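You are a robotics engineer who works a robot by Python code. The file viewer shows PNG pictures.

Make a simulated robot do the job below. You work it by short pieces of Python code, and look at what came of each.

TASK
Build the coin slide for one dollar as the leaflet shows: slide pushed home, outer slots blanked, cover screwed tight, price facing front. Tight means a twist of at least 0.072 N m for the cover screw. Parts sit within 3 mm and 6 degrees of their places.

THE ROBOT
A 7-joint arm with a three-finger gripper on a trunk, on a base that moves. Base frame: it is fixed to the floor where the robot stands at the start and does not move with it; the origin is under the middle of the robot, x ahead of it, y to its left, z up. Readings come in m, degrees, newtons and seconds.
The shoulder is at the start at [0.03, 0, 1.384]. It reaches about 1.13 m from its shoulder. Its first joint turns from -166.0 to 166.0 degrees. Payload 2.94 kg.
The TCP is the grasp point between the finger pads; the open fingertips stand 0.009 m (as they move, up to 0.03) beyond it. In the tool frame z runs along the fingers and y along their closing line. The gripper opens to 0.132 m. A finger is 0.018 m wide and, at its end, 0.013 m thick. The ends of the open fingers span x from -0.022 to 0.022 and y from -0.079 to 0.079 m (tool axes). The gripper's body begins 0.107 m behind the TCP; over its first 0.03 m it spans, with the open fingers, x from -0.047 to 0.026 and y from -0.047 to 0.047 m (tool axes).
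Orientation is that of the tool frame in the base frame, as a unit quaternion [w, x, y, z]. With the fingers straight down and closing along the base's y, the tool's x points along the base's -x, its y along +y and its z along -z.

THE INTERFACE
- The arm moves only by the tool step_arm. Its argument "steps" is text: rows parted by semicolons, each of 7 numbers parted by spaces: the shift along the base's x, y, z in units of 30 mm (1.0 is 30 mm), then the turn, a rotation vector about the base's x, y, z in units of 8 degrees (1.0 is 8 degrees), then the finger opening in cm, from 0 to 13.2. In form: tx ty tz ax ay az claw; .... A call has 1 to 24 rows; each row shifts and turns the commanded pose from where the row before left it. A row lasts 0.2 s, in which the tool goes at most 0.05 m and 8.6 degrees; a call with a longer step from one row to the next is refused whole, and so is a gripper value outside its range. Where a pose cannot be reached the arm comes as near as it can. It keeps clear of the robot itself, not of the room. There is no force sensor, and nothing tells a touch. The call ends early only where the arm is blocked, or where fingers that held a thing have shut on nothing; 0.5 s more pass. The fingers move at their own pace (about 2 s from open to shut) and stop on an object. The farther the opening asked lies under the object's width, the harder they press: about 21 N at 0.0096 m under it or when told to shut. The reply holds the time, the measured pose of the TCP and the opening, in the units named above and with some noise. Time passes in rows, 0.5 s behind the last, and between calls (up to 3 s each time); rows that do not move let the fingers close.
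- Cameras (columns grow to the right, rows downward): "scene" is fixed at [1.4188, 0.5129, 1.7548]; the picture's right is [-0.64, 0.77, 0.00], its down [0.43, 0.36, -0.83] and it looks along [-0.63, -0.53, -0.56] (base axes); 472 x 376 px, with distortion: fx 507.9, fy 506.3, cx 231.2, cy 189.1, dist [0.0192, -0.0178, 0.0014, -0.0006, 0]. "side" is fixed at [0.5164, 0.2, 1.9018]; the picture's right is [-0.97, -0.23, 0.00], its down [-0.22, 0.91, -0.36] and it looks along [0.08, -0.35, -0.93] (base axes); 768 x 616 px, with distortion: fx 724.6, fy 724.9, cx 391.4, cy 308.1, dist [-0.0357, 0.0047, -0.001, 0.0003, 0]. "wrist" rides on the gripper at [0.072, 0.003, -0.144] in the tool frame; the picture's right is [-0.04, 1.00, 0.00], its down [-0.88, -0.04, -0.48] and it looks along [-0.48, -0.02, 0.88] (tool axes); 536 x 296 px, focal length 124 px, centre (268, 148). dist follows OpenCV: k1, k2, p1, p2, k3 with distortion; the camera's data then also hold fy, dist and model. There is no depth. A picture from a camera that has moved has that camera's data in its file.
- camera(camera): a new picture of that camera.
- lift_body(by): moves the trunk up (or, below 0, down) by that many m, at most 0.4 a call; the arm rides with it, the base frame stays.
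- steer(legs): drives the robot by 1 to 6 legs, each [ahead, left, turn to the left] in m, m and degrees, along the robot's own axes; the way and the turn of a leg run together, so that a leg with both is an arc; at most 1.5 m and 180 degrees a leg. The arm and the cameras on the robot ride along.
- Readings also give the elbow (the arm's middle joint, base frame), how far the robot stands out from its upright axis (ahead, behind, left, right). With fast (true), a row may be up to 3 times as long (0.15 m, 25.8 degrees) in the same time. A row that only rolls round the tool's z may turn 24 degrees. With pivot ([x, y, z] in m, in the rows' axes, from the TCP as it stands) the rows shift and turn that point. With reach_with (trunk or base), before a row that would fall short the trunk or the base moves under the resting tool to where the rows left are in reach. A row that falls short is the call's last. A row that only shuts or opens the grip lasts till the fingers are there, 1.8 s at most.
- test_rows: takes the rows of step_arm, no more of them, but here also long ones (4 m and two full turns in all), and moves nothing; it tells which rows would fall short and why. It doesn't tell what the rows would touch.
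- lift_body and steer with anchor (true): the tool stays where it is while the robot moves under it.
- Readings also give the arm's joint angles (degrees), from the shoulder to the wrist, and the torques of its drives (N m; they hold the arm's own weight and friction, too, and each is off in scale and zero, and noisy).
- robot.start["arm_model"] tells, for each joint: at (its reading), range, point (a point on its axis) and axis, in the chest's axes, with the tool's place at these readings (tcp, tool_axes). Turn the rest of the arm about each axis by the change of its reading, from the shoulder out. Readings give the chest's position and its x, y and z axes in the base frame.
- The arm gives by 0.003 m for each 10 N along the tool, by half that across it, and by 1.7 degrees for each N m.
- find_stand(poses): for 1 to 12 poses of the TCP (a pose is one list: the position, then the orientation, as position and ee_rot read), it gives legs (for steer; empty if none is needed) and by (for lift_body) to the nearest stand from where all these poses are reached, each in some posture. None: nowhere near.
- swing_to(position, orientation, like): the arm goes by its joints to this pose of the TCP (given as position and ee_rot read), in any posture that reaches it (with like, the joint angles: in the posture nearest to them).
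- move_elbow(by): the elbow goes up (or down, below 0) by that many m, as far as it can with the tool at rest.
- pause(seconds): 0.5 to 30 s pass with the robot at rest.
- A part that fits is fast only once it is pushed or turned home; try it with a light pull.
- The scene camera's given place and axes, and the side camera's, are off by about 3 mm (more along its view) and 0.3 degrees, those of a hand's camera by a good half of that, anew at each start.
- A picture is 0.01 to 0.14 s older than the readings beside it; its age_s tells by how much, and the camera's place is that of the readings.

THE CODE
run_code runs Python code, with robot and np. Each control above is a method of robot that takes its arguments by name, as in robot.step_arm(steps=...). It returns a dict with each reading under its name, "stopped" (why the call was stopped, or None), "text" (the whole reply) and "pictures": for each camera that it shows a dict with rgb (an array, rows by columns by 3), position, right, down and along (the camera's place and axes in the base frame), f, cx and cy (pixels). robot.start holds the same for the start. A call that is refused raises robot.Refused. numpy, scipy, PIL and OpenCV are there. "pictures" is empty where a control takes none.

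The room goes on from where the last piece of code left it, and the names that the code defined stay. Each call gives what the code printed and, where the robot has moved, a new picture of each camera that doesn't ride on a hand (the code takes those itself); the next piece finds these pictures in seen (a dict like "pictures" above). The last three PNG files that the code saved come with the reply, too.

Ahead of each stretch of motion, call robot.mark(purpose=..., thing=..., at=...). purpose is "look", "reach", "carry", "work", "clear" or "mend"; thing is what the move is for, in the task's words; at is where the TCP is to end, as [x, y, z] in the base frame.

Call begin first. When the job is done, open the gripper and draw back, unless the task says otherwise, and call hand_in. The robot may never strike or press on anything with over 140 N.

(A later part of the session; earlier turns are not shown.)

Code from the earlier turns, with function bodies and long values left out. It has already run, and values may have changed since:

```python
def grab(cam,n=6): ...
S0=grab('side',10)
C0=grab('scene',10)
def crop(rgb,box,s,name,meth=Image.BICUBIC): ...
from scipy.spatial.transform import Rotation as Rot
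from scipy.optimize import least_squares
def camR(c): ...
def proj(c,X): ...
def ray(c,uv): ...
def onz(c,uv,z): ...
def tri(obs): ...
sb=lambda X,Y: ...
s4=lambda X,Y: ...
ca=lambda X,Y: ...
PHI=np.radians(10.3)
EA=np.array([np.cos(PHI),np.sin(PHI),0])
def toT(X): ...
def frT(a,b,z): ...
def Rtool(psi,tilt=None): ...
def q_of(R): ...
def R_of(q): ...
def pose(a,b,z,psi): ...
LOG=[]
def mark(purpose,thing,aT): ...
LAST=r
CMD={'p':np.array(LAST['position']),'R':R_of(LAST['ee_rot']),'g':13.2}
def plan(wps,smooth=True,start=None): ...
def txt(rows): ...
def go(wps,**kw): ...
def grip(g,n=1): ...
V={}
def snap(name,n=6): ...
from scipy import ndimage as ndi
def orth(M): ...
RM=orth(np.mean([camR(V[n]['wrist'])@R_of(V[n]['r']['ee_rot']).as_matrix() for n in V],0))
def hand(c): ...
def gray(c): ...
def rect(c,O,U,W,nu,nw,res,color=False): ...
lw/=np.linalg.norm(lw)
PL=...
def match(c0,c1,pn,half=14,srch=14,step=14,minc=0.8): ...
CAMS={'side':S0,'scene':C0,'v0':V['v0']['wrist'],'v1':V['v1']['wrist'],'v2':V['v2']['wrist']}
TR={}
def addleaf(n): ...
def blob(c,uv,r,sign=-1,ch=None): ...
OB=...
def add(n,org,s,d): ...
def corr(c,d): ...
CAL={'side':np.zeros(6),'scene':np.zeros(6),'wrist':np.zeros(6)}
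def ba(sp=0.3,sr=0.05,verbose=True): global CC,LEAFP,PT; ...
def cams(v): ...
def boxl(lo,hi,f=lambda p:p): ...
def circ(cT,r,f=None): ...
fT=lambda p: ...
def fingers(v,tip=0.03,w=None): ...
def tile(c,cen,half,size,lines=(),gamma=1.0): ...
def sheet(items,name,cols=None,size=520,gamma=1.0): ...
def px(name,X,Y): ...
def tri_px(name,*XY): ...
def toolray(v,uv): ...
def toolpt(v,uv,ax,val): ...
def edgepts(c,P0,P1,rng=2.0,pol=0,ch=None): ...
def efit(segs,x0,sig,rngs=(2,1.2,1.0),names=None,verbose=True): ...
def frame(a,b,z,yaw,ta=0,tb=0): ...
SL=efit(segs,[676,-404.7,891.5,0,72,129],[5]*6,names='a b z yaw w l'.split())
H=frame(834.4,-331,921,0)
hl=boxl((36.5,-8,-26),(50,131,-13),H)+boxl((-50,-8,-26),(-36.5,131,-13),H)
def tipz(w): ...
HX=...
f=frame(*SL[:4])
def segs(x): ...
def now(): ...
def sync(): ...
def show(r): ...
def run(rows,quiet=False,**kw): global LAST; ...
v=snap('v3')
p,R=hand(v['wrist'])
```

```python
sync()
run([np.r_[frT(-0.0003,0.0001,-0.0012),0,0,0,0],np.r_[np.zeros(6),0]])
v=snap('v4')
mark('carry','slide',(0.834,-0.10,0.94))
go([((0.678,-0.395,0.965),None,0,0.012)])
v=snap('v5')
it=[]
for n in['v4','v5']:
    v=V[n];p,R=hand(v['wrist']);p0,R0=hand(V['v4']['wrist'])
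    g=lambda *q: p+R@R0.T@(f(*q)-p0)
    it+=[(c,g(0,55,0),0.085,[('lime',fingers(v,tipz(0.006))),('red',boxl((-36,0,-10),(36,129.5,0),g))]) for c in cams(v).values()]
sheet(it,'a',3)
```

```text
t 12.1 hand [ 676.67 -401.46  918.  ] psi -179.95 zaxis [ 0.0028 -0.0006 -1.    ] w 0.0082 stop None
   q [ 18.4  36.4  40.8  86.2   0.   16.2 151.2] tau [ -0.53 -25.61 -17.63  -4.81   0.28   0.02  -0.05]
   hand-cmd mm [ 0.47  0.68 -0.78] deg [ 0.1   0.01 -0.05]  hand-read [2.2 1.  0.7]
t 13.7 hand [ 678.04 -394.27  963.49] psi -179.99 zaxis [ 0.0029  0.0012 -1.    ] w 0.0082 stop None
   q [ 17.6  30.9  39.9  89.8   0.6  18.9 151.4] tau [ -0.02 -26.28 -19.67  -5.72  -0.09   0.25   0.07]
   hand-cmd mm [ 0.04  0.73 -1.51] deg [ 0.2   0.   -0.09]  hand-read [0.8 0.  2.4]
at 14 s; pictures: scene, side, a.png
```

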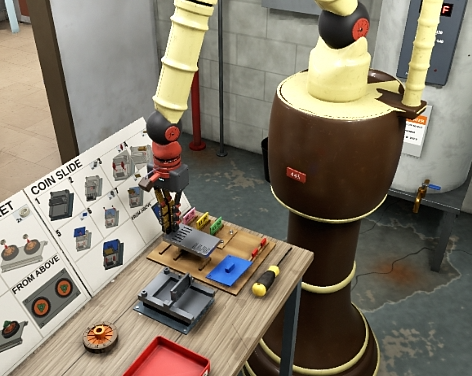

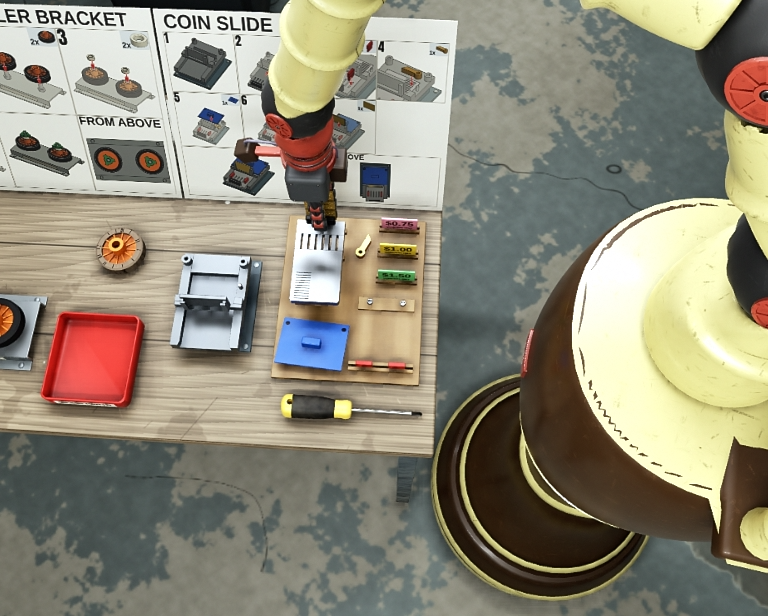

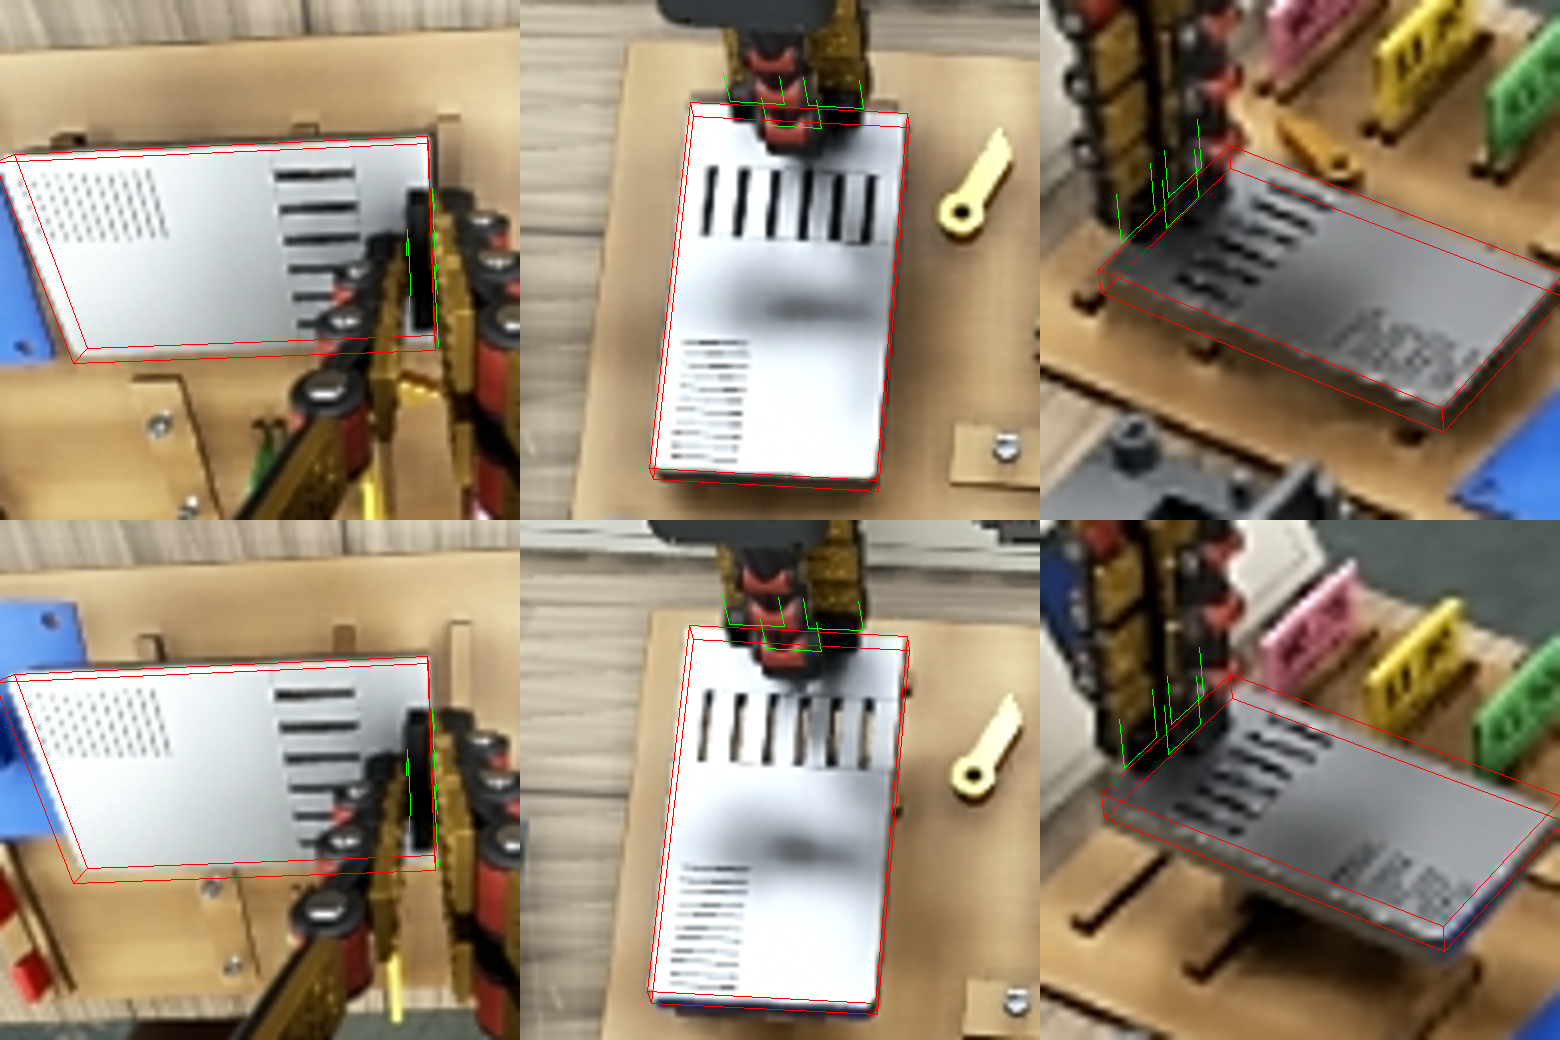

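```python
sync()
w=[((0.72,-0.26,0.995),Rtool(-120),0,0.03),((0.80,-0.10,0.985),Rtool(-45),0,0.03),((0.834,-0.060,0.947),Rtool(0),0,0.02)]
print(robot.test_rows(steps=txt(plan(w)[:24]))['text'],len(plan(w)))
mark('carry','slide',(0.834,-0.060,0.947))
w=[(a,b,c,d,8.55) for a,b,c,d in [((0.72,-0.26,0.995),Rtool(-120.5),0,0.03),((0.80,-0.10,0.985),Rtool(-45),0,0.03),((0.834,-0.060,0.947),Rtool(0),0,0.02)]]
print(len(plan(w)))
go(w)
v=snap('v6');p,R=hand(v['wrist']);g=lambda *q: p+R@R0.T@(f(*q)-p0)
H=frame(HX[0],-331,HX[1],HX[2])
hl=boxl((36.5,-6.3,-11.1),(50,131.7,0),H)+boxl((-50,-6.3,-11.1),(-36.5,131.7,0),H)
sheet([(c,g(0,100,0),0.12,[('lime',hl),('red',boxl((-36,0,-10),(36,129.5,0),g))]) for c in cams(v).values()],'a',2,760)
```

```text
every row is in reach 25
23
t 19.4 hand [833.24 -60.75 948.35] psi 0.21 zaxis [-0.005  -0.0016 -1.    ] w 0.0082 stop None
   q [-18.5  42.5  34.1  73.9   0.   29.3   8. ] tau [ -0.16 -31.67 -20.8   -8.55   0.     0.18   0.03]
   hand-cmd mm [-0.76 -0.75  1.35] deg [-0.09  0.29  0.21]  hand-read [-0.4  0.5  0.8]
at 19 s; pictures: scene, side, a.png
```

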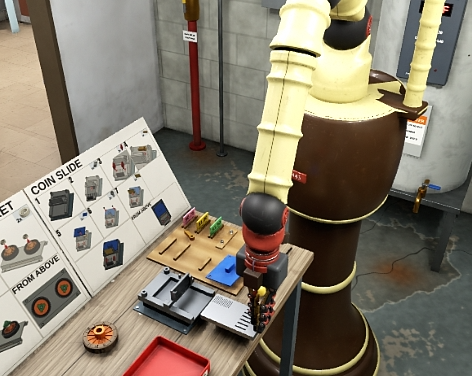

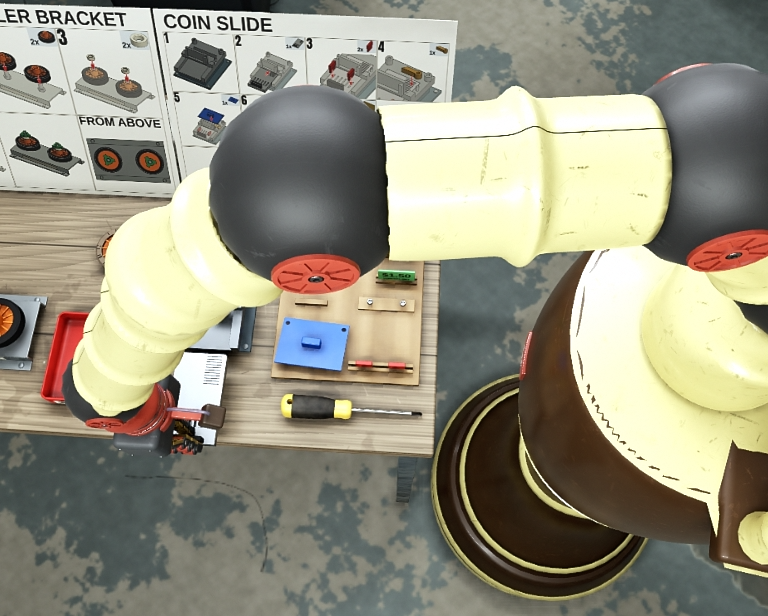

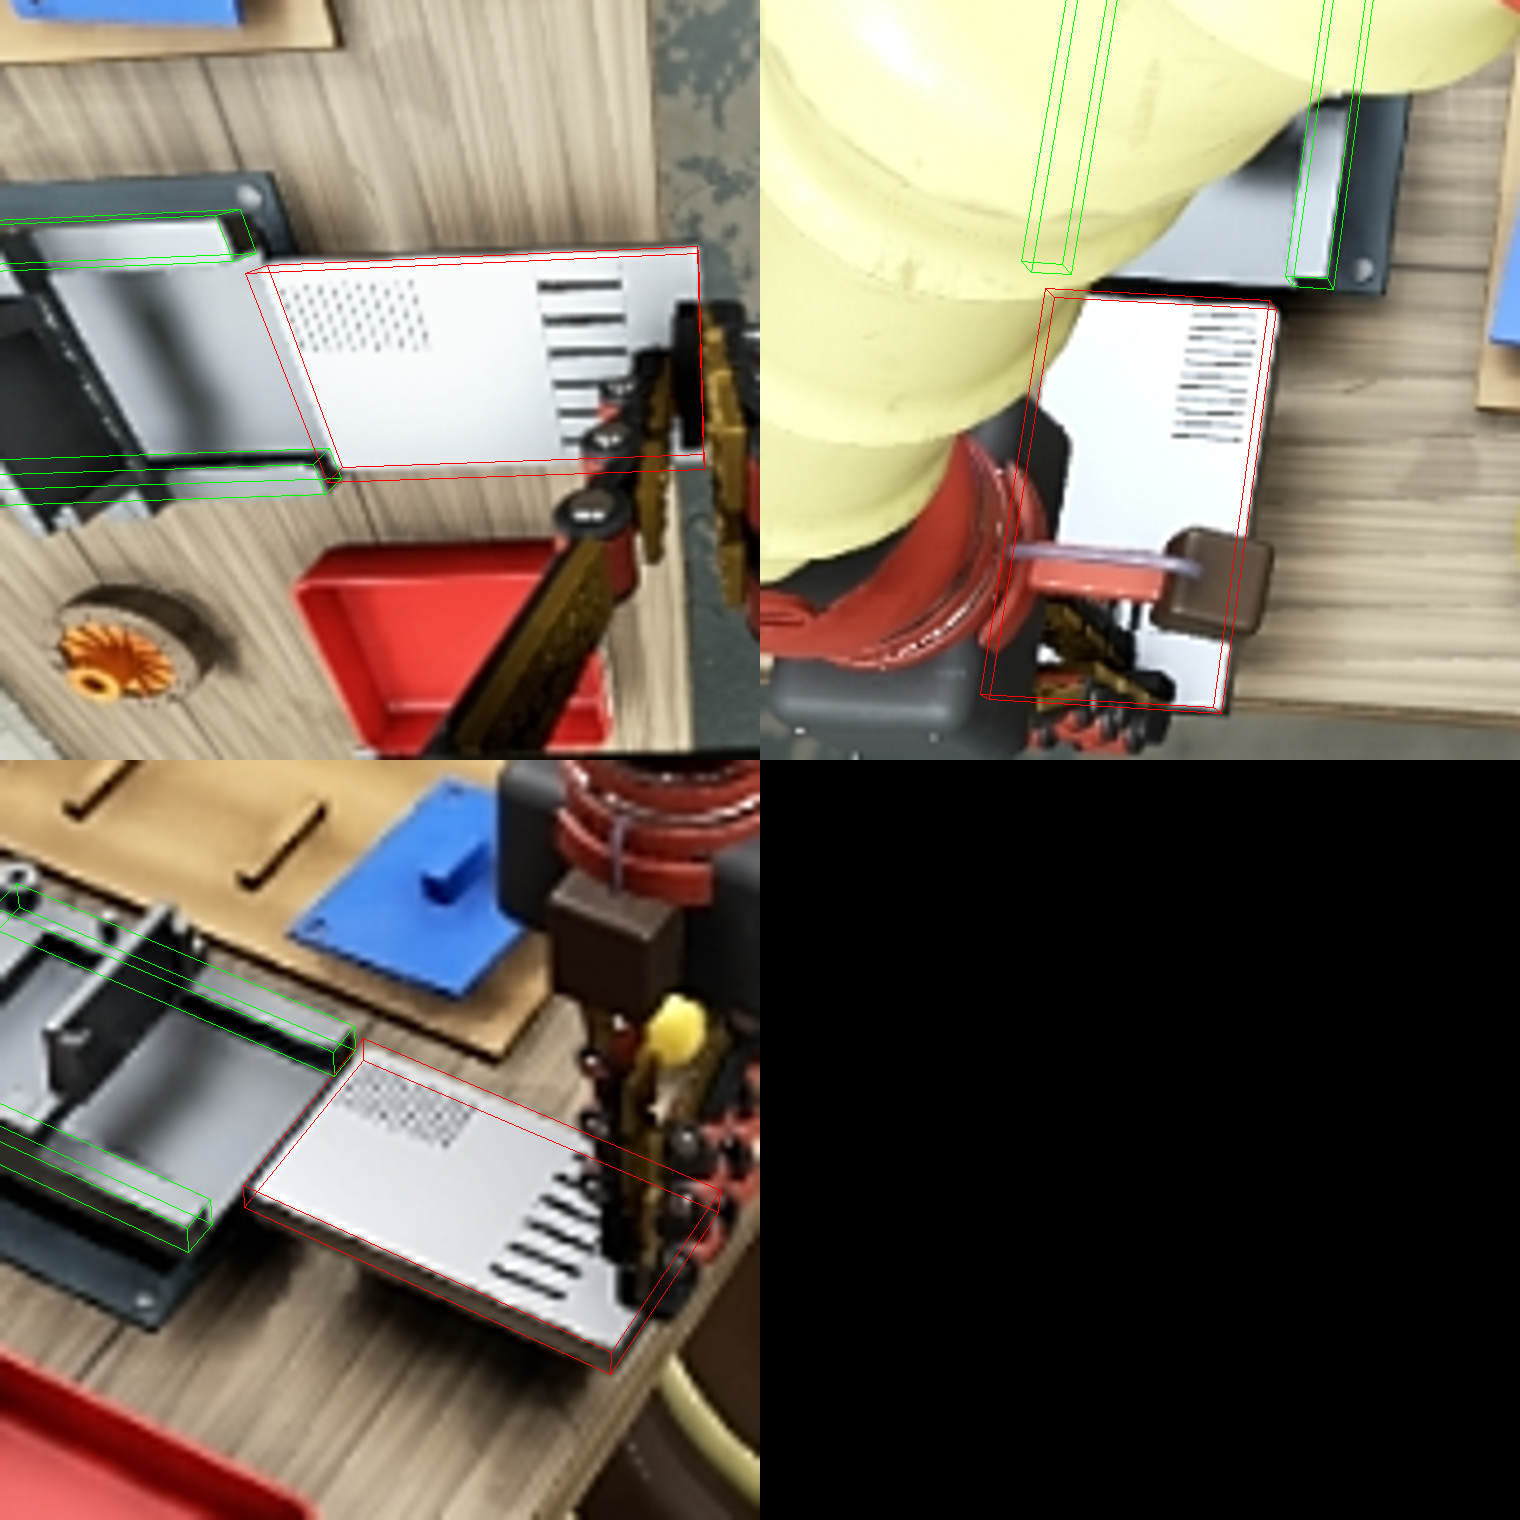

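```python
for n in['v4','v5','v6']:
    CAMS[n]=V[n]['wrist']; addleaf(n)
crop(V['v6']['wrist']['rgb'],(20,0,280,170),6,'a.png')
crop(V['v4']['wrist']['rgb'],(80,0,340,200),5.5,'b.png')
```

```text
v4 45 [1.4202 4.7788] [2.4293 0.8396]
v5 102 [0.7734 4.6205] [1.7632 0.9922]
v6 45 [7.8242 5.1976] [1.0143 0.4528]
at 19 s; pictures: a.png, b.png
```

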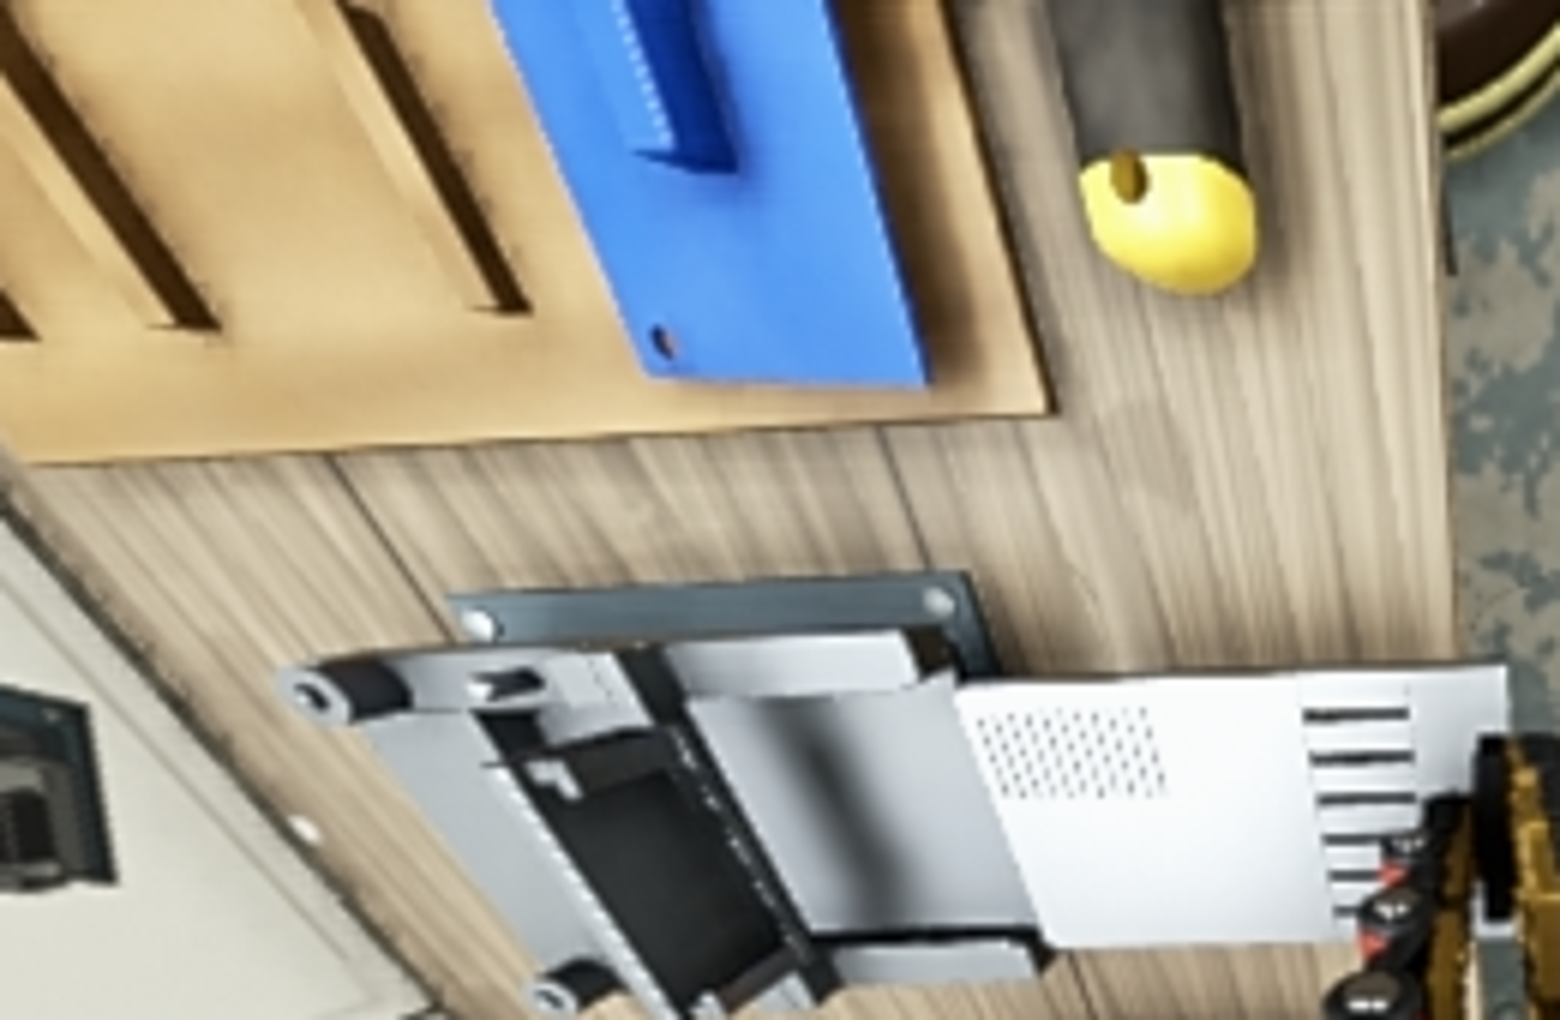

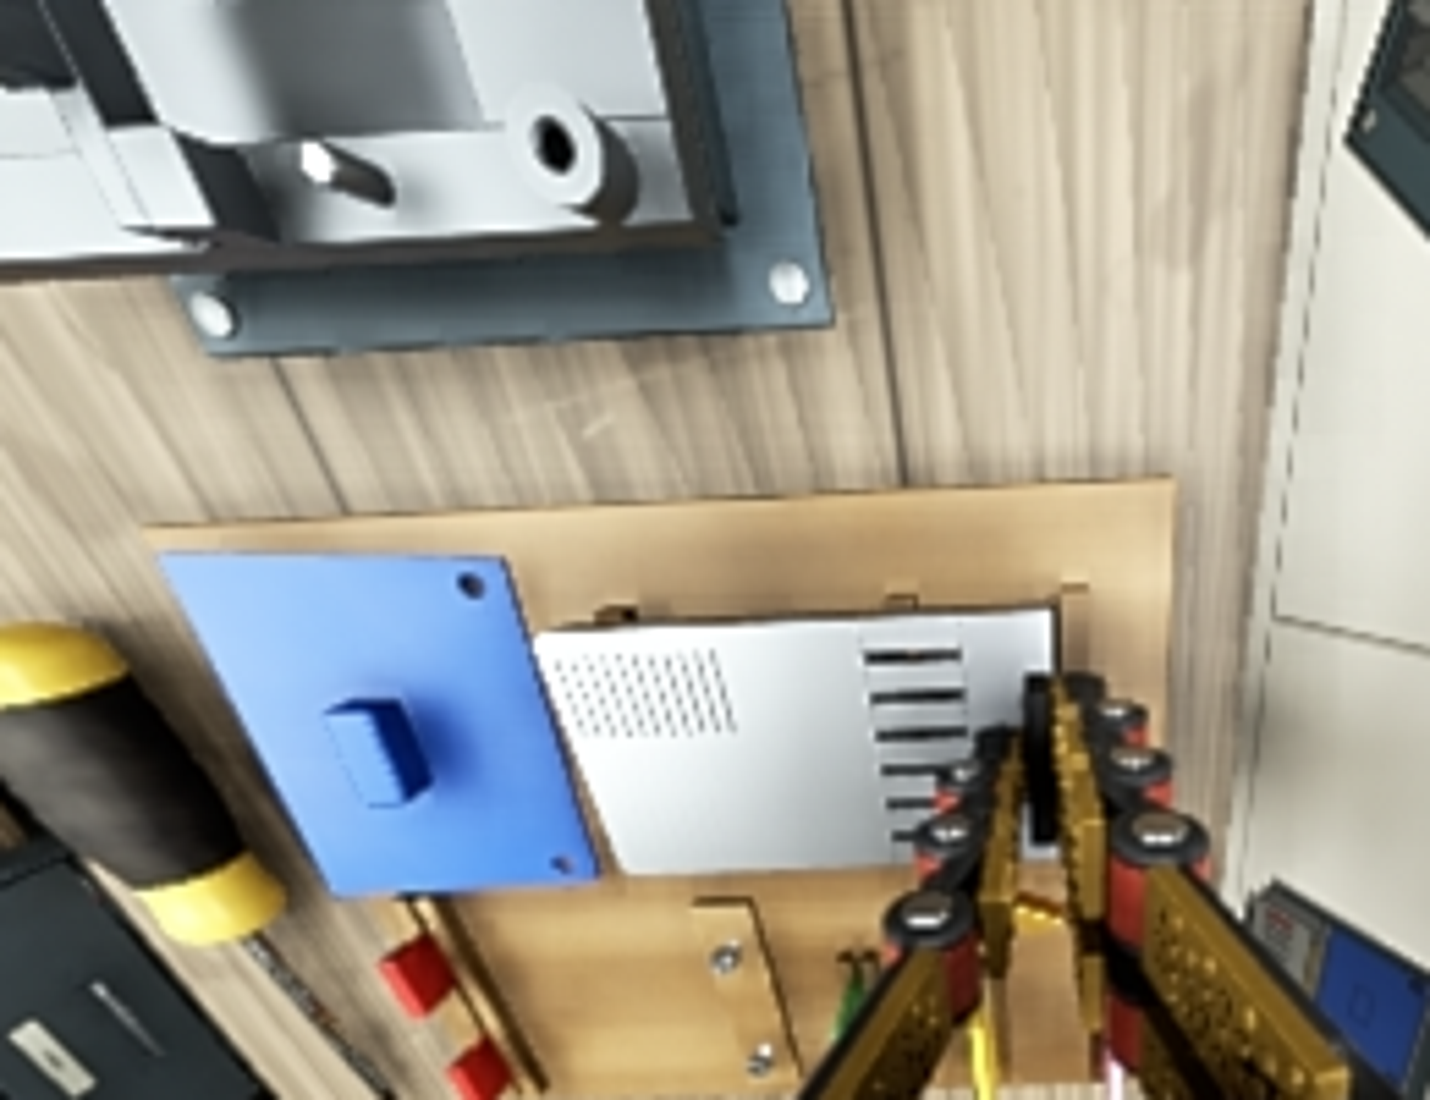

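```python
add('v6',(20,0),6,dict(bossR=(313,696),bossL=(550,998),pin=(484,688),boltBR=(480,623),boltFR=(939,600),covL=(664,343),covFL=(922,388),boardFL=(1046,413),speck=(304,828),baseBR=(446,595),baseFR=(963,571),covBL=(649,376)))
add('v4',(80,0),5.5,dict(bossR=(554,146),pin=(317,161),boltBR=(789,282),boltFR=(212,315),covL=(471,585),covR=(563,862),covFL=(156,551),boardFL=(141,526),boardBL=(1174,478),scr1=(726,958),scr2=(761,1059),baseBR=(832,326),baseFR=(210,356),covBL=(500,557)))
add('v2',(60,0),4.5,dict(baseBR=(815,271),baseFR=(406,292),covBL=(591,428)))
add('v1',(210,0),6,dict(baseBR=(812,579),covBL=(716,280)))
add('side',(268,215),9,dict(covBL=(149,918),covFL=(54,1322),covL=(179,970),covR=(682,1033)))
s=ba()
for k in PT: print(k,(1000*toT(PT[k])).round(1),{n:(proj(CC[n],PT[k])[0]-u).round(1).tolist() for n,u in OB[k].items() if abs(proj(CC[n],PT[k])[0]-u).max()>0.45})
```

```text
side [-1.8  -1.98 -4.03  0.06  0.06  0.1 ]
scene [-1.1  -0.65 -4.68 -0.15  0.23  0.12]
wrist [-1.49 -1.37  0.9   0.04  0.09 -0.02]
wrist sd [0.22 0.88 1.59 0.04 0.04 0.06]
v0 [-0.01 -0.13 -0.05 -0.03 -0.01  0.03]
v1 [ 0.04 -0.18  0.91 -0.04  0.03 -0.02]
v2 [-0.02 -0.57 -0.17 -0.04  0.03  0.06]
v4 [ 0.02  1.   -0.14  0.05 -0.02 -0.01]
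v5 [-0.18 -0.17 -0.45  0.03 -0.07 -0.01]
v6 [ 0.11  0.01 -0.09  0.04  0.04 -0.05]
{'pside': 0.16, 'pscene': 0.13, 'lscene': 0.08, 'pv0': 0.19, 'pv1': 0.18, 'lv1': 0.15, 'pv2': 0.19, 'lv2': 0.24, 'pv4': 0.16, 'lv4': 0.31, 'lv5': 0.25, 'pv6': 0.14, 'lv6': 0.12}
bossL [ 877.9 -331.3  919.8] {'scene': [0.1, -0.5]}
bossR [ 791.9 -331.   920.3] {}
pin [ 792.3 -292.7  918.9] {}
railL_front_out [ 885.5 -200.1  905.8] {}
covL [ 722.7 -253.7  875.1] {}
covR [ 636.9 -246.7  876.1] {'v1': [0.5, 0.2]}
covFL [ 734.9 -189.   885.1] {'scene': [-0.5, 0.1]}
scr1 [ 600.6 -292.2  881.6] {'scene': [0.0, 0.5], 'v1': [0.6, 0.2]}
scr2 [ 550.4 -292.3  880.9] {'v1': [0.8, 0.4], 'v4': [0.0, 0.6]}
boardFL [ 739.3 -169.9  869.4] {'v4': [0.1, 0.5]}
boardFR [ 520.9 -170.8  866.6] {'scene': [0.0, 0.6], 'v0': [0.2, -0.5]}
boardBL [ 739.2 -437.8  869.9] {}
slideFL [ 712.2 -275.6  889.1] {'scene': [1.0, -0.2]}
slideFR [ 641.  -276.1  890. ] {}
slideBL [ 712.5 -405.1  890.6] {}
pawlhole [ 620.5 -374.6  880.8] {}
boltBR [ 783.  -349.1  868.6] {'v1': [0.6, 0.0]}
boltFR [ 782.6 -215.2  868.8] {}
speck [ 844.9 -460.   863. ] {}
slideBR [ 640.6 -404.9  890.7] {}
baseBR [ 775.2 -356.6  866.2] {}
baseFR [ 775.5 -207.5  865.9] {}
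covBL [ 728.7 -263.1  873.1] {}
at 19 s; pictures: none, as the robot has not moved
```

```python
CAL['intr']=np.zeros(5)
def intr(c,k):
    c=dict(c);f0=c['f'];c['f']=f0+k[0];c['fy']=f0+k[0]+k[1];c['cx']=c['cx']+k[2];c['cy']=c['cy']+k[3];c['dist']=np.array([k[4]*0.001,0,0,0,0]);return c
def cams(v):
    d={k:corr(v[k],CAL[k]) for k in ('wrist','side','scene')}; d['wrist']=intr(d['wrist'],CAL['intr']); return d
def ba(sp=0.3,sr=0.05,si=(1,.2,.7,.7,3),verbose=True):
    global CC,PT,LEAFP,PV
    wn=[n for n in CAMS if n not in('side','scene')]; pk=[k for k in OB if len(OB[k])>1]
    x0=np.r_[CAL['side'],CAL['scene'],CAL['wrist'],np.zeros(3),np.zeros(6*len(wn)),np.concatenate([tri([(CAMS[n],u) for n,u in OB[k].items()])[0] for k in pk])*1000,np.zeros(5)]
    lk=list(TR); Rs=camR(S0); dirs=np.array([Rs@ray(S0,TR[k]['side'])[1] for k in lk])
    LI={n:[i for i,k in enumerate(lk) if n in TR[k]] for n in CAMS if n!='side'};LU={n:np.array([TR[lk[i]][n] for i in LI[n]]) for n in LI}
    PI={n:[i for i,k in enumerate(pk) if n in OB[k]] for n in CAMS};PU={n:np.array([OB[pk[i]][n] for i in PI[n]]) for n in CAMS}
    n0=np.cross(EA,lw);O0=frT(0.75,-0.52,0.96)
    def unpack(x):
        cc={'side':corr(S0,x[:6]),'scene':corr(C0,x[6:12])}
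        for i,n in enumerate(wn): cc[n]=intr(corr(CAMS[n],x[12:18]+x[21+6*i:27+6*i]),x[-5:])
        nn=n0+0.01*x[18]*EA+0.01*x[19]*lw
        return cc,x[21+6*len(wn):-5].reshape(-1,3)/1000,(O0+0.001*x[20]*n0,nn/np.linalg.norm(nn))
    def res(x,parts=False):
        cc,X,(O,nn)=unpack(x);o=cc['side']['position'];d=dirs@camR(cc['side']);L=o+d*((O-o)@nn/(d@nn))[:,None];out={}
        for n in cc:
            if PI[n]: out['p'+n]=(proj(cc[n],X[PI[n]])-PU[n]).ravel()/0.25
            if n!='side' and LI[n]: out['l'+n]=(proj(cc[n],L[LI[n]])-LU[n]).ravel()/0.35
        if parts: return out
        rr=np.concatenate(list(out.values())); rr=np.sign(rr)*np.sqrt(4*np.log1p(rr**2/4))
        return np.r_[rr,x[:12]/np.tile([3,3,5,.3,.3,.3],2),x[12:18]/[1.8,1.8,2.5,.18,.18,.18],x[21:21+6*len(wn)]/np.tile([sp]*3+[sr]*3,len(wn)),x[-5:]/np.array(si)]
    s=least_squares(res,x0,max_nfev=25); x=s.x
    CAL['side'],CAL['scene'],CAL['wrist'],CAL['intr']=x[:6],x[6:12],x[12:18],x[-5:]
    CC,X,LEAFP=unpack(x);PT=dict(zip(pk,X));PV={n:x[21+6*i:27+6*i] for i,n in enumerate(wn)}
    if verbose:
        sd=np.sqrt(np.diag(np.linalg.inv(s.jac.T@s.jac)))
        for k in CAL: print(k,CAL[k].round(2))
        print('cost',round(s.cost,1),'wrist sd',sd[12:18].round(2),sd[-5:].round(2),'mount shift tool',(RM.T@CAL['wrist'][:3]).round(2))
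        for n in wn: print(n,'T',toT(camR(CAMS[n]).T@PV[n][:3]).round(2),PV[n][3:].round(2),' hand-read',(1000*toT(hand(CAMS[n])[0]-V[n]['r']['position'])).round(1))
        print({k:round(float(np.median(abs(v))*1.48*(0.25 if k[0]=='p' else .35)),2) for k,v in res(x,True).items()})
    return s
# rematch the leaflet with the calibrated cameras and plane
def rematch():
    O,nn=LEAFP; U=EA-nn*(EA@nn);U/=np.linalg.norm(U);W=np.cross(nn,U);O1=frT(0.48,-0.466,0.862);O1=O1-nn*((O1-O)@nn)
    PL['leaf']=(O1,U,W,600,310);TR.clear()
    for n in CC:
        if n in('side','v0'): continue
        m=match(CC['side'],CC[n],'leaf',srch=5,minc=0.94)
        for k,v in m.items(): TR.setdefault(k,{'side':v[0]})[n]=v[1]
rematch()
s=ba(sp=1.0,sr=0.15)
```

```text
side [-0.68 -0.94 -1.46 -0.03  0.13  0.06]
scene [-1.19 -1.26 -1.76 -0.14  0.23  0.05]
wrist [-1.27 -0.66  1.02 -0.    0.04 -0.06]
intr [-0.28 -0.11  0.28  0.01 -0.47]
cost 232.3 wrist sd [0.57 0.99 1.7  0.07 0.08 0.1 ] [0.18 0.08 0.16 0.13 0.35] mount shift tool [ 0.15 -1.27  1.21]
v0 T [-0.24 -0.22  0.09] [-0.05 -0.01  0.04]  hand-read [1.7 2.3 2. ]
v1 T [ 0.48 -0.14 -1.67] [ 0.03  0.05 -0.02]  hand-read [1.5 1.8 1.7]
v2 T [ 0.4   0.04 -0.14] [-0.07  0.04  0.09]  hand-read [0.2 1.3 2. ]
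v4 T [-1.01  0.04  0.79] [0.01 0.01 0.02]  hand-read [2.4 0.6 0.7]
v5 T [ 0.44  0.5  -0.04] [ 0.07 -0.16 -0.07]  hand-read [ 0.8 -0.1  2.4]
v6 T [-0.19 -0.03  0.73] [ 0.02  0.09 -0.1 ]  hand-read [-0.3  0.6  0.8]
{'pside': 0.16, 'pscene': 0.12, 'lscene': 0.06, 'pv0': 0.22, 'pv1': 0.21, 'lv1': 0.13, 'pv2': 0.22, 'lv2': 0.18, 'pv4': 0.18, 'lv4': 0.26, 'lv5': 0.19, 'pv6': 0.17, 'lv6': 0.1}
at 19 s; pictures: none, as the robot has not moved
```

```python
s=ba(sp=0.8,sr=0.1,si=(.1,.02,.1,.1,.1))
def hsegs(x):
    f=frame(x[0],-331,x[1],x[2]);wi,wo,d,fr,st,bk=x[3:9];S=[]
    s,c,v1,v2,v4,v6=[CC[k] for k in('side','scene','v1','v2','v4','v6')]
    for cam in(s,v1):
        for b0,b1 in([(24,52),(85,122)] if cam is s else [(24,55),(88,105)]):
            S+=[(cam,f(wi,b0,0),f(wi,b1,0)),(cam,f(wi,b0,-d),f(wi,b1,-d))]
        S+=[(cam,f(-wo,10,0),f(-wo,55,0)),(cam,f(-wo,82,0),f(-wo,110,0)),(cam,f(wo,12,0),f(wo,52,0))]
    S+=[(s,f(wo,82,0),f(wo,125,0)),(s,f(-33,fr,-d),f(33,fr,-d)),(s,f(39,fr,0),f(49,fr,0)),(s,f(-39,fr,0),f(-49,fr,0)),(s,f(-33,st,0),f(33,st,0)),(s,f(-30,st,-d),f(30,st,-d)),(s,f(-35,bk,0),f(35,bk,0))]
    S+=[(c,f(-wi,85,0),f(-wi,124,0)),(c,f(-wi,85,-d),f(-wi,124,-d)),(c,f(wo,85,0),f(wo,128,0)),(c,f(wo,5,0),f(wo,55,0)),(c,f(-33,st,0),f(30,st,0)),(c,f(-30,st,-d),f(20,st,-d))]
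    for cam in(v2,v4): S+=[(cam,f(-wo,10,0),f(-wo,55,0)),(cam,f(-wo,85,0),f(-wo,128,0)),(cam,f(-45,bk,0),f(-25,bk,0))]
    S+=[(v1,f(-30,bk,0),f(30,bk,0)),(v6,f(-wo,80,0),f(-wo,128,0)),(v6,f(wo,90,0),f(wo,128,0)),(v6,f(wi,85,0),f(wi,122,0)),(v6,f(wi,85,-d),f(wi,122,-d)),(v6,f(-49,fr,0),f(-40,fr,0))]
    return S
HX=efit(hsegs,[834.4,909,0,36.5,50,11,131.5,21.5,-6.5],[5]*9,rngs=(1.3,1,1),names='a z yaw wi wo depth front stop back'.split())
for k in['bossL','bossR','pin','scr1','scr2','pawlhole','boardFL','boardBL']: print(k,(1000*toT(PT[k])).round(2))
c6=cams(V['v6']);c6['wrist']=CC['v6']
def segs(x):
    f=frame(*x);w=36;l=129.8;a,b,c=c6['wrist'],c6['side'],c6['scene']
    return [(a,f(w,3,0),f(w,122,0)),(a,f(-w,55,0),f(-w,122,0)),(a,f(23,0,0),f(34,0,0)),(a,f(32,l,0),f(-30,l,0)),
            (b,f(w,65,0),f(w,122,0)),(b,f(w,2,0),f(w,20,0)),(b,f(30,l,0),f(-20,l,0)),(b,f(23,0,0),f(34,0,0)),
            (c,f(-w,3,0),f(-w,122,0)),(c,f(w,55,0),f(w,122,0)),(c,f(30,l,0),f(-30,l,0))]
o=1000*toT(g(0,0,0));print(o)
S6=efit(segs,[*o,180.2,2.6,0],[3,3,3,2,2,1.5],rngs=(2.5,1.2,1),names='a b z yaw ta tb'.split())
f6=frame(*S6);print('tip',1000*toT(f6(0,130,0)))
H=frame(HX[0],-331,HX[1],HX[2]);hl=boxl((36.5,-6.3,-11.1),(50,131.7,0),H)+boxl((-50,-6.3,-11.1),(-36.5,131.7,0),H)
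sheet([(c6[k],g(0,100,0),0.11,[('lime',hl),('red',boxl((-36,0,-10),(36,129.8,0),f6))]) for k in('wrist','scene')],'a',2,780)
```

```text
side [-0.96 -1.47 -1.23  0.    0.12  0.09]
scene [-1.35 -0.97 -1.64 -0.15  0.22  0.08]
wrist [-1.6  -0.91  0.62  0.02  0.06 -0.05]
intr [-0.04 -0.    0.04  0.01 -0.02]
cost 237.5 wrist sd [0.45 0.94 1.65 0.05 0.06 0.09] [0.08 0.02 0.08 0.08 0.09] mount shift tool [ 0.58 -1.58  0.98]
v0 T [-0.26 -0.11  0.06] [-0.04 -0.01  0.03]  hand-read [1.7 2.3 2. ]
v1 T [ 0.27 -0.29 -1.43] [-0.01  0.   -0.01]  hand-read [1.5 1.8 1.7]
v2 T [ 0.52  0.09 -0.18] [-0.06  0.03  0.08]  hand-read [0.2 1.3 2. ]
v4 T [-0.96  0.05  0.69] [ 0.03 -0.    0.01]  hand-read [2.4 0.6 0.7]
v5 T [0.47 0.38 0.12] [ 0.06 -0.1  -0.04]  hand-read [ 0.8 -0.1  2.4]
v6 T [-0.14  0.06  0.59] [ 0.03  0.1  -0.08]  hand-read [-0.3  0.6  0.8]
{'pside': 0.18, 'pscene': 0.13, 'lscene': 0.06, 'pv0': 0.24, 'pv1': 0.18, 'lv1': 0.13, 'pv2': 0.22, 'lv2': 0.19, 'pv4': 0.17, 'lv4': 0.26, 'lv5': 0.2, 'pv6': 0.16, 'lv6': 0.1}
a=834.51(0.06)  z=909.18(0.08)  yaw=-0.06(0.03)  wi=36.43(0.07)  wo=49.84(0.03)  depth=10.98(0.13)  front=131.43(0.08)  stop=21.26(0.10)  back=-6.63(0.12)
  res [(8, -0.0), (7, -0.11), (12, -0.08), (11, 0.08), (14, -0.15), (9, -0.07), (12, 0.06), (12, 0.08), (11, -0.0), (2, 0.18), (4, 0.04), (16, 0.02), (10, 0.08), (16, -0.15), (14, 0.08), (22, 0.01), (3, -0.02), (3, 0.2), (21, -0.05), (7, 1.25), None, (7, -0.04), (7, -0.14), (9, 0.1), (9, 0.06), None, None, (17, -0.09), (16, -0.05), (4, 0.13), (23, 0.09), (21, 0.14), (4, -0.03), (1, 0.02), (16, -0.23), (10, -0.09), (10, -0.01), (9, -0.26), (3, 0.17)]
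bossL [ 877.38 -331.4   920.85]
bossR [ 791.54 -331.11  921.35]
pin [ 791.93 -292.9   919.86]
scr1 [ 600.85 -292.4   882.63]
scr2 [ 550.79 -292.38  881.79]
pawlhole [ 620.79 -374.54  881.97]
boardFL [ 739.24 -170.32  870.32]
boardBL [ 739.11 -437.52  871.18]
[833.8466 -57.4746 922.4462]
a=832.49(0.09)  b=-57.43(0.09)  z=921.26(0.23)  yaw=180.03(0.07)  ta=1.85(0.14)  tb=-0.03(0.17)
  res [(42, 0.02), (19, -0.07), (4, -0.12), (19, 0.02), (19, -0.02), (6, -0.02), (17, 0.01), (4, 0.28), (26, -0.04), (14, 0.05), (11, -0.0)]
tip [ 832.5644 -187.3601  917.0612]
at 19 s; pictures: a.png
```

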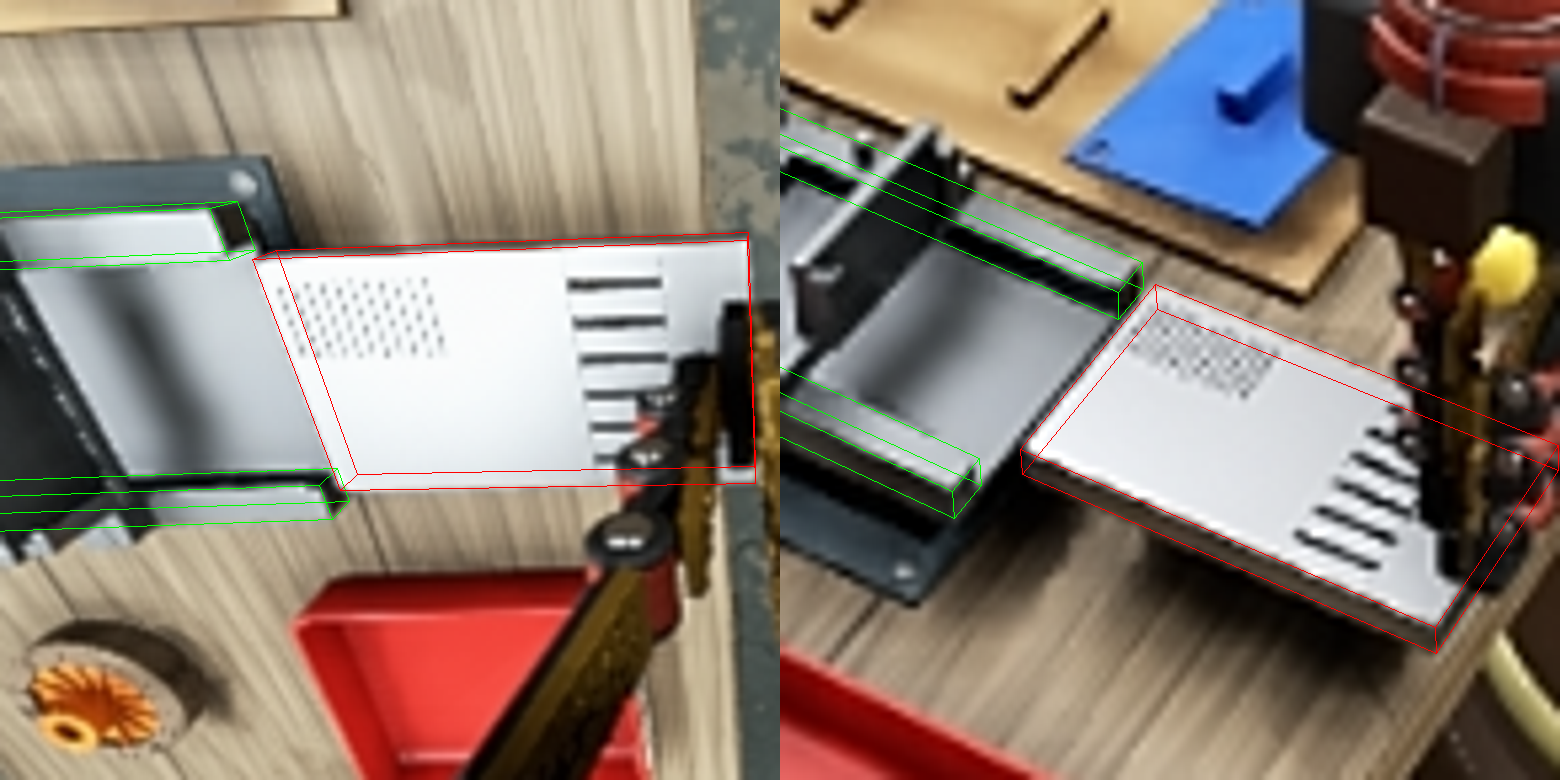

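```python
def rel(da,db,dz): return tuple(toT(CMD['p'])+np.array([da,db,dz])/1000)
def turn(ta=0,tb=0,tz=0): return Rot.from_rotvec(np.radians(frT(ta,tb,tz)))*CMD['R']
mark('carry','slide',rel(2.1,-48,-11.7))
go([(rel(2.1,-7,-8),turn(-1.3),0,0.005),(rel(2.1,-48,-11.7),None,0,0.008)])
v=snap('v7');c7=cams(v)
def locate(c,segf,x0=None,sp=1.0,sr=0.1,verbose=True):
    """refine a wrist view on known edges"""
    edgepts(c,frT(.8,-.2,.9),frT(.81,-.2,.9))
    x=efit(lambda x:[(cc,)+tuple(s) for cc in[corr(c,x)] for s in segf],np.zeros(6),[sp]*3+[sr]*3,rngs=(2,1.2,1),verbose=verbose)
    return corr(c,x)
o=1000*toT(f6(0,0,0))+[2.1,-48.6,-11.7];f7=frame(*o,180,0.55,0)
sheet([(c7[k],f7(0,100,0),0.09,[('lime',hl),('red',boxl((-36,0,-10),(36,129.8,0),f7))][:m]) for m in(2,0) for k in('wrist','scene')],'a',2,780)
```

```text
t 21.9 hand [ 834.88 -107.04  935.52] psi 0.19 zaxis [-0.0026 -0.0228 -0.9997] w 0.0082 stop None
   q [-14.8  43.6  34.5  73.3  -2.7  28.5   6.7] tau [  0.1  -30.71 -20.76  -6.96   0.12   0.09   0.03]
   hand-cmd mm [-1.22  0.96  0.22] deg [-0.    0.15  0.19]  hand-read [-1.3 -0.2 -0.8]
at 22 s; pictures: scene, side, a.png
```

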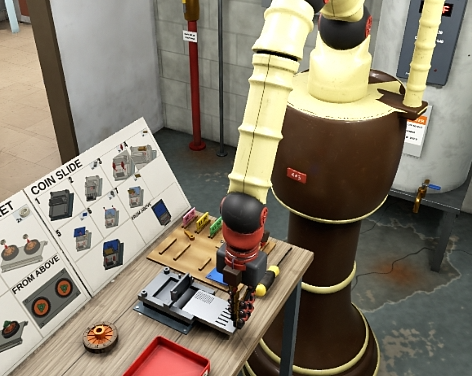

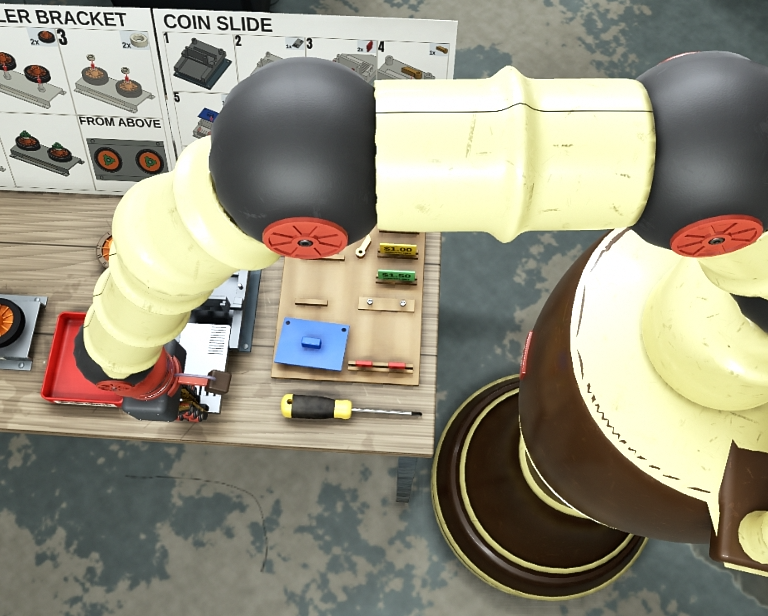

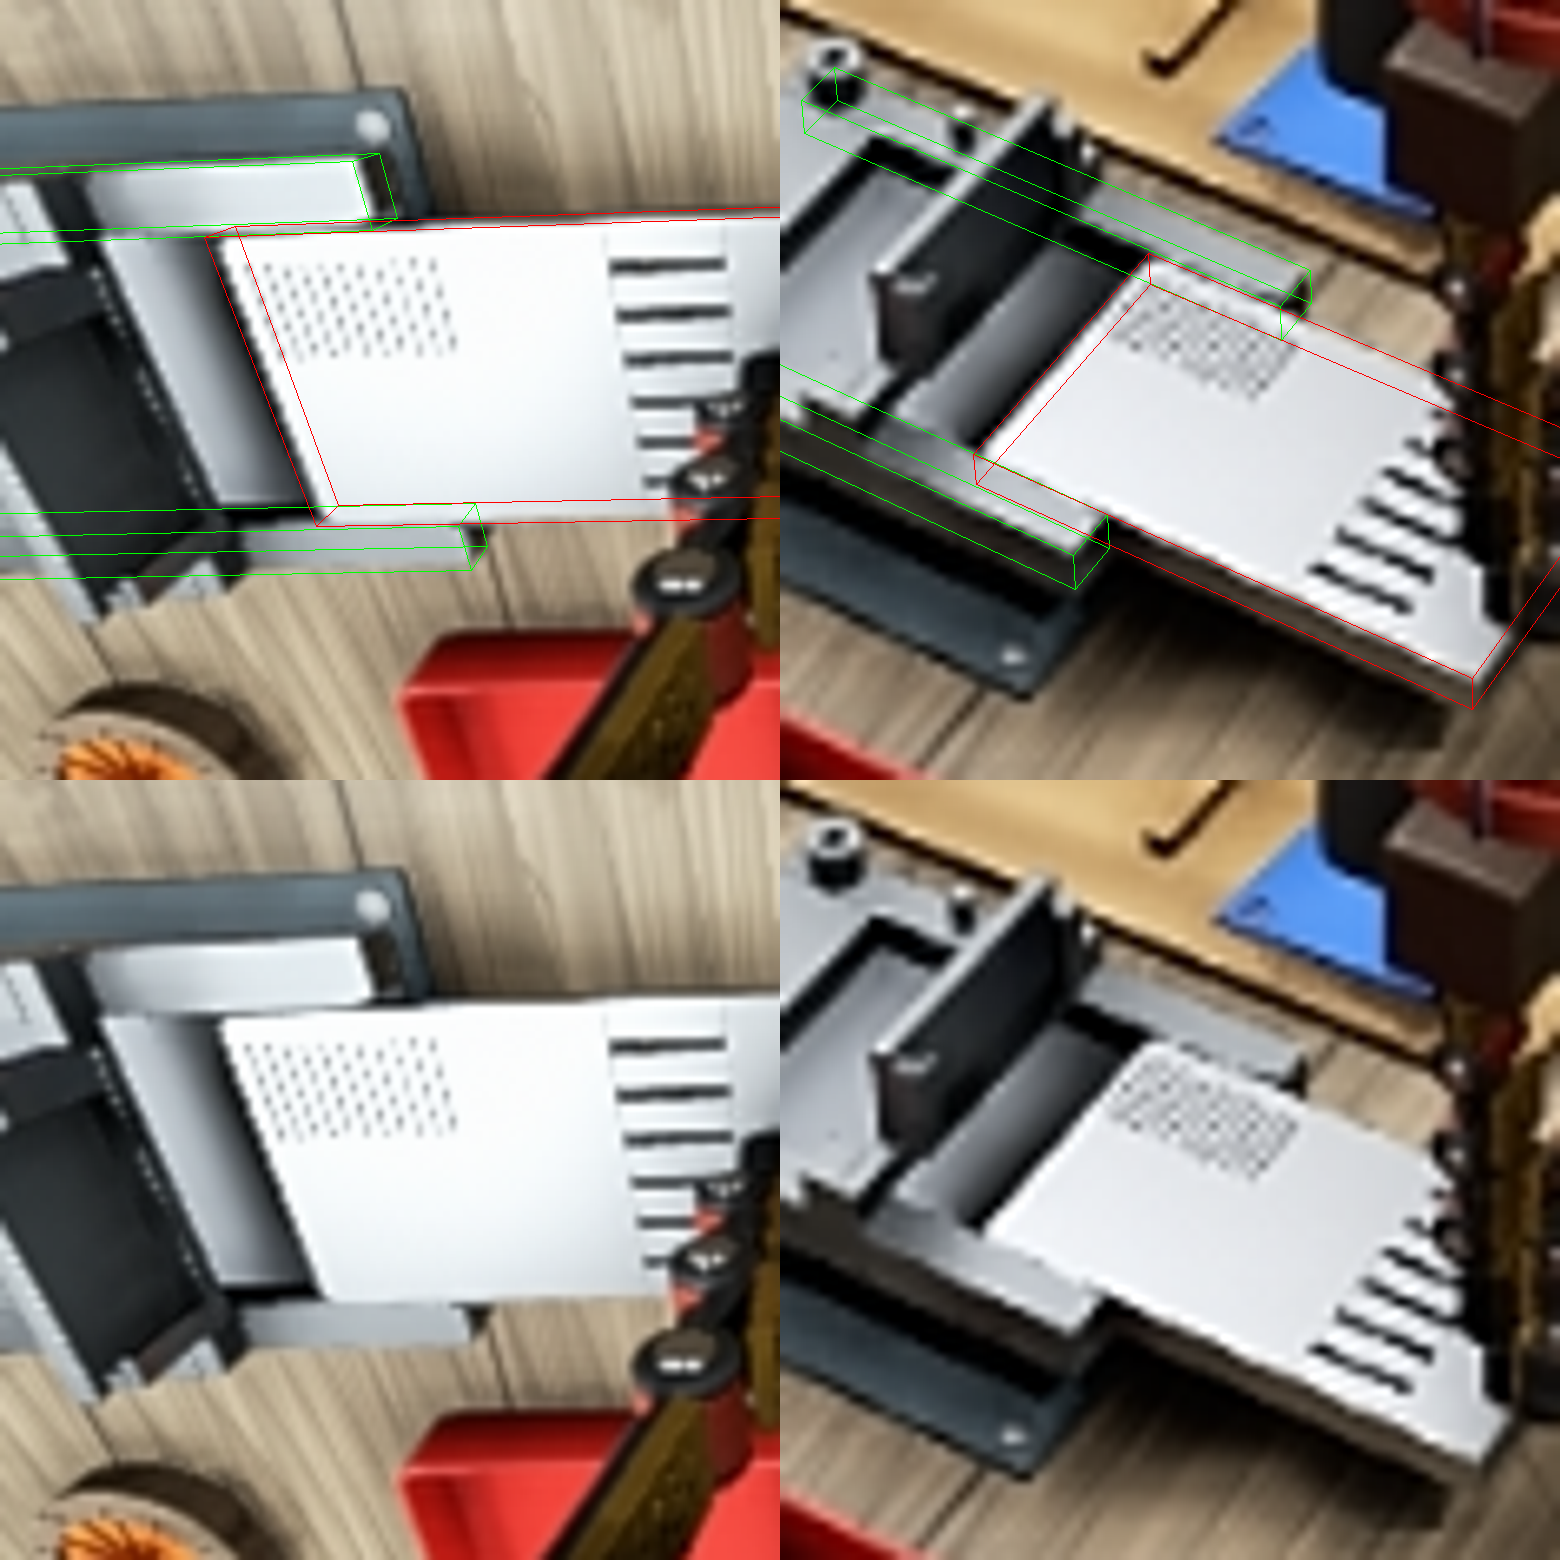

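```python
def segs(x):
    f=frame(*x);w=36;l=129.8;a,b,c=c7['wrist'],c7['side'],c7['scene']
    return [(a,f(w,3,0),f(w,90,0)),(a,f(-w,55,0),f(-w,90,0)),(a,f(23,0,0),f(34,0,0)),(a,f(32,l,0),f(-30,l,0)),
            (b,f(w,65,0),f(w,90,0)),(b,f(w,2,0),f(w,20,0)),(b,f(30,l,0),f(-10,l,0)),(b,f(23,0,0),f(34,0,0)),
            (c,f(-w,3,0),f(-w,90,0)),(c,f(w,55,0),f(w,90,0)),(c,f(30,l,0),f(-30,l,0))]
S7=efit(segs,[*o,180,0.55,0],[3,3,3,2,2,1.5],rngs=(2.5,1.2,1),names='a b z yaw ta tb'.split())
f7=frame(*S7);tip=1000*toT(f7(0,129.8,0));print('tip',tip)
if abs(tip[2]-908.3)<1.2 and abs(S7[2]-909)<1.5:
    d=-309.7-tip[1]-1.0; dz=908.6-S7[2]
    mark('work','slide',rel(0,d,dz))
    go([(rel(0,-8,dz),None,0,0.004),(rel(0,d+8,dz),None,0,0.007),(rel(0,d,dz),None,0,0.003)])
    v=snap('v8');c8=cams(v)
    f8=frame(834.55,-179.9,908.2,180)
    sheet([(c8[k],f8(0,70,0),0.09,[('lime',hl),('red',boxl((-36,0,-10),(36,129.8,0),f8))][:m]) for m in(2,0) for k in('wrist','scene')],'a',2,780)
```

```text
a=834.36(0.12)  b=-104.86(0.14)  z=908.78(0.26)  yaw=179.86(0.12)  ta=0.80(0.17)  tb=0.23(0.22)
  res [(31, -0.05), (10, -0.14), (4, -0.76), (20, 0.09), (8, 0.98), (6, 0.65), (13, -0.14), (3, 0.0), (19, -0.06), (7, 0.13), (11, -0.32)]
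tip [ 834.0339 -234.6473  906.9824]
at 22 s; pictures: none, as the robot has not moved
```

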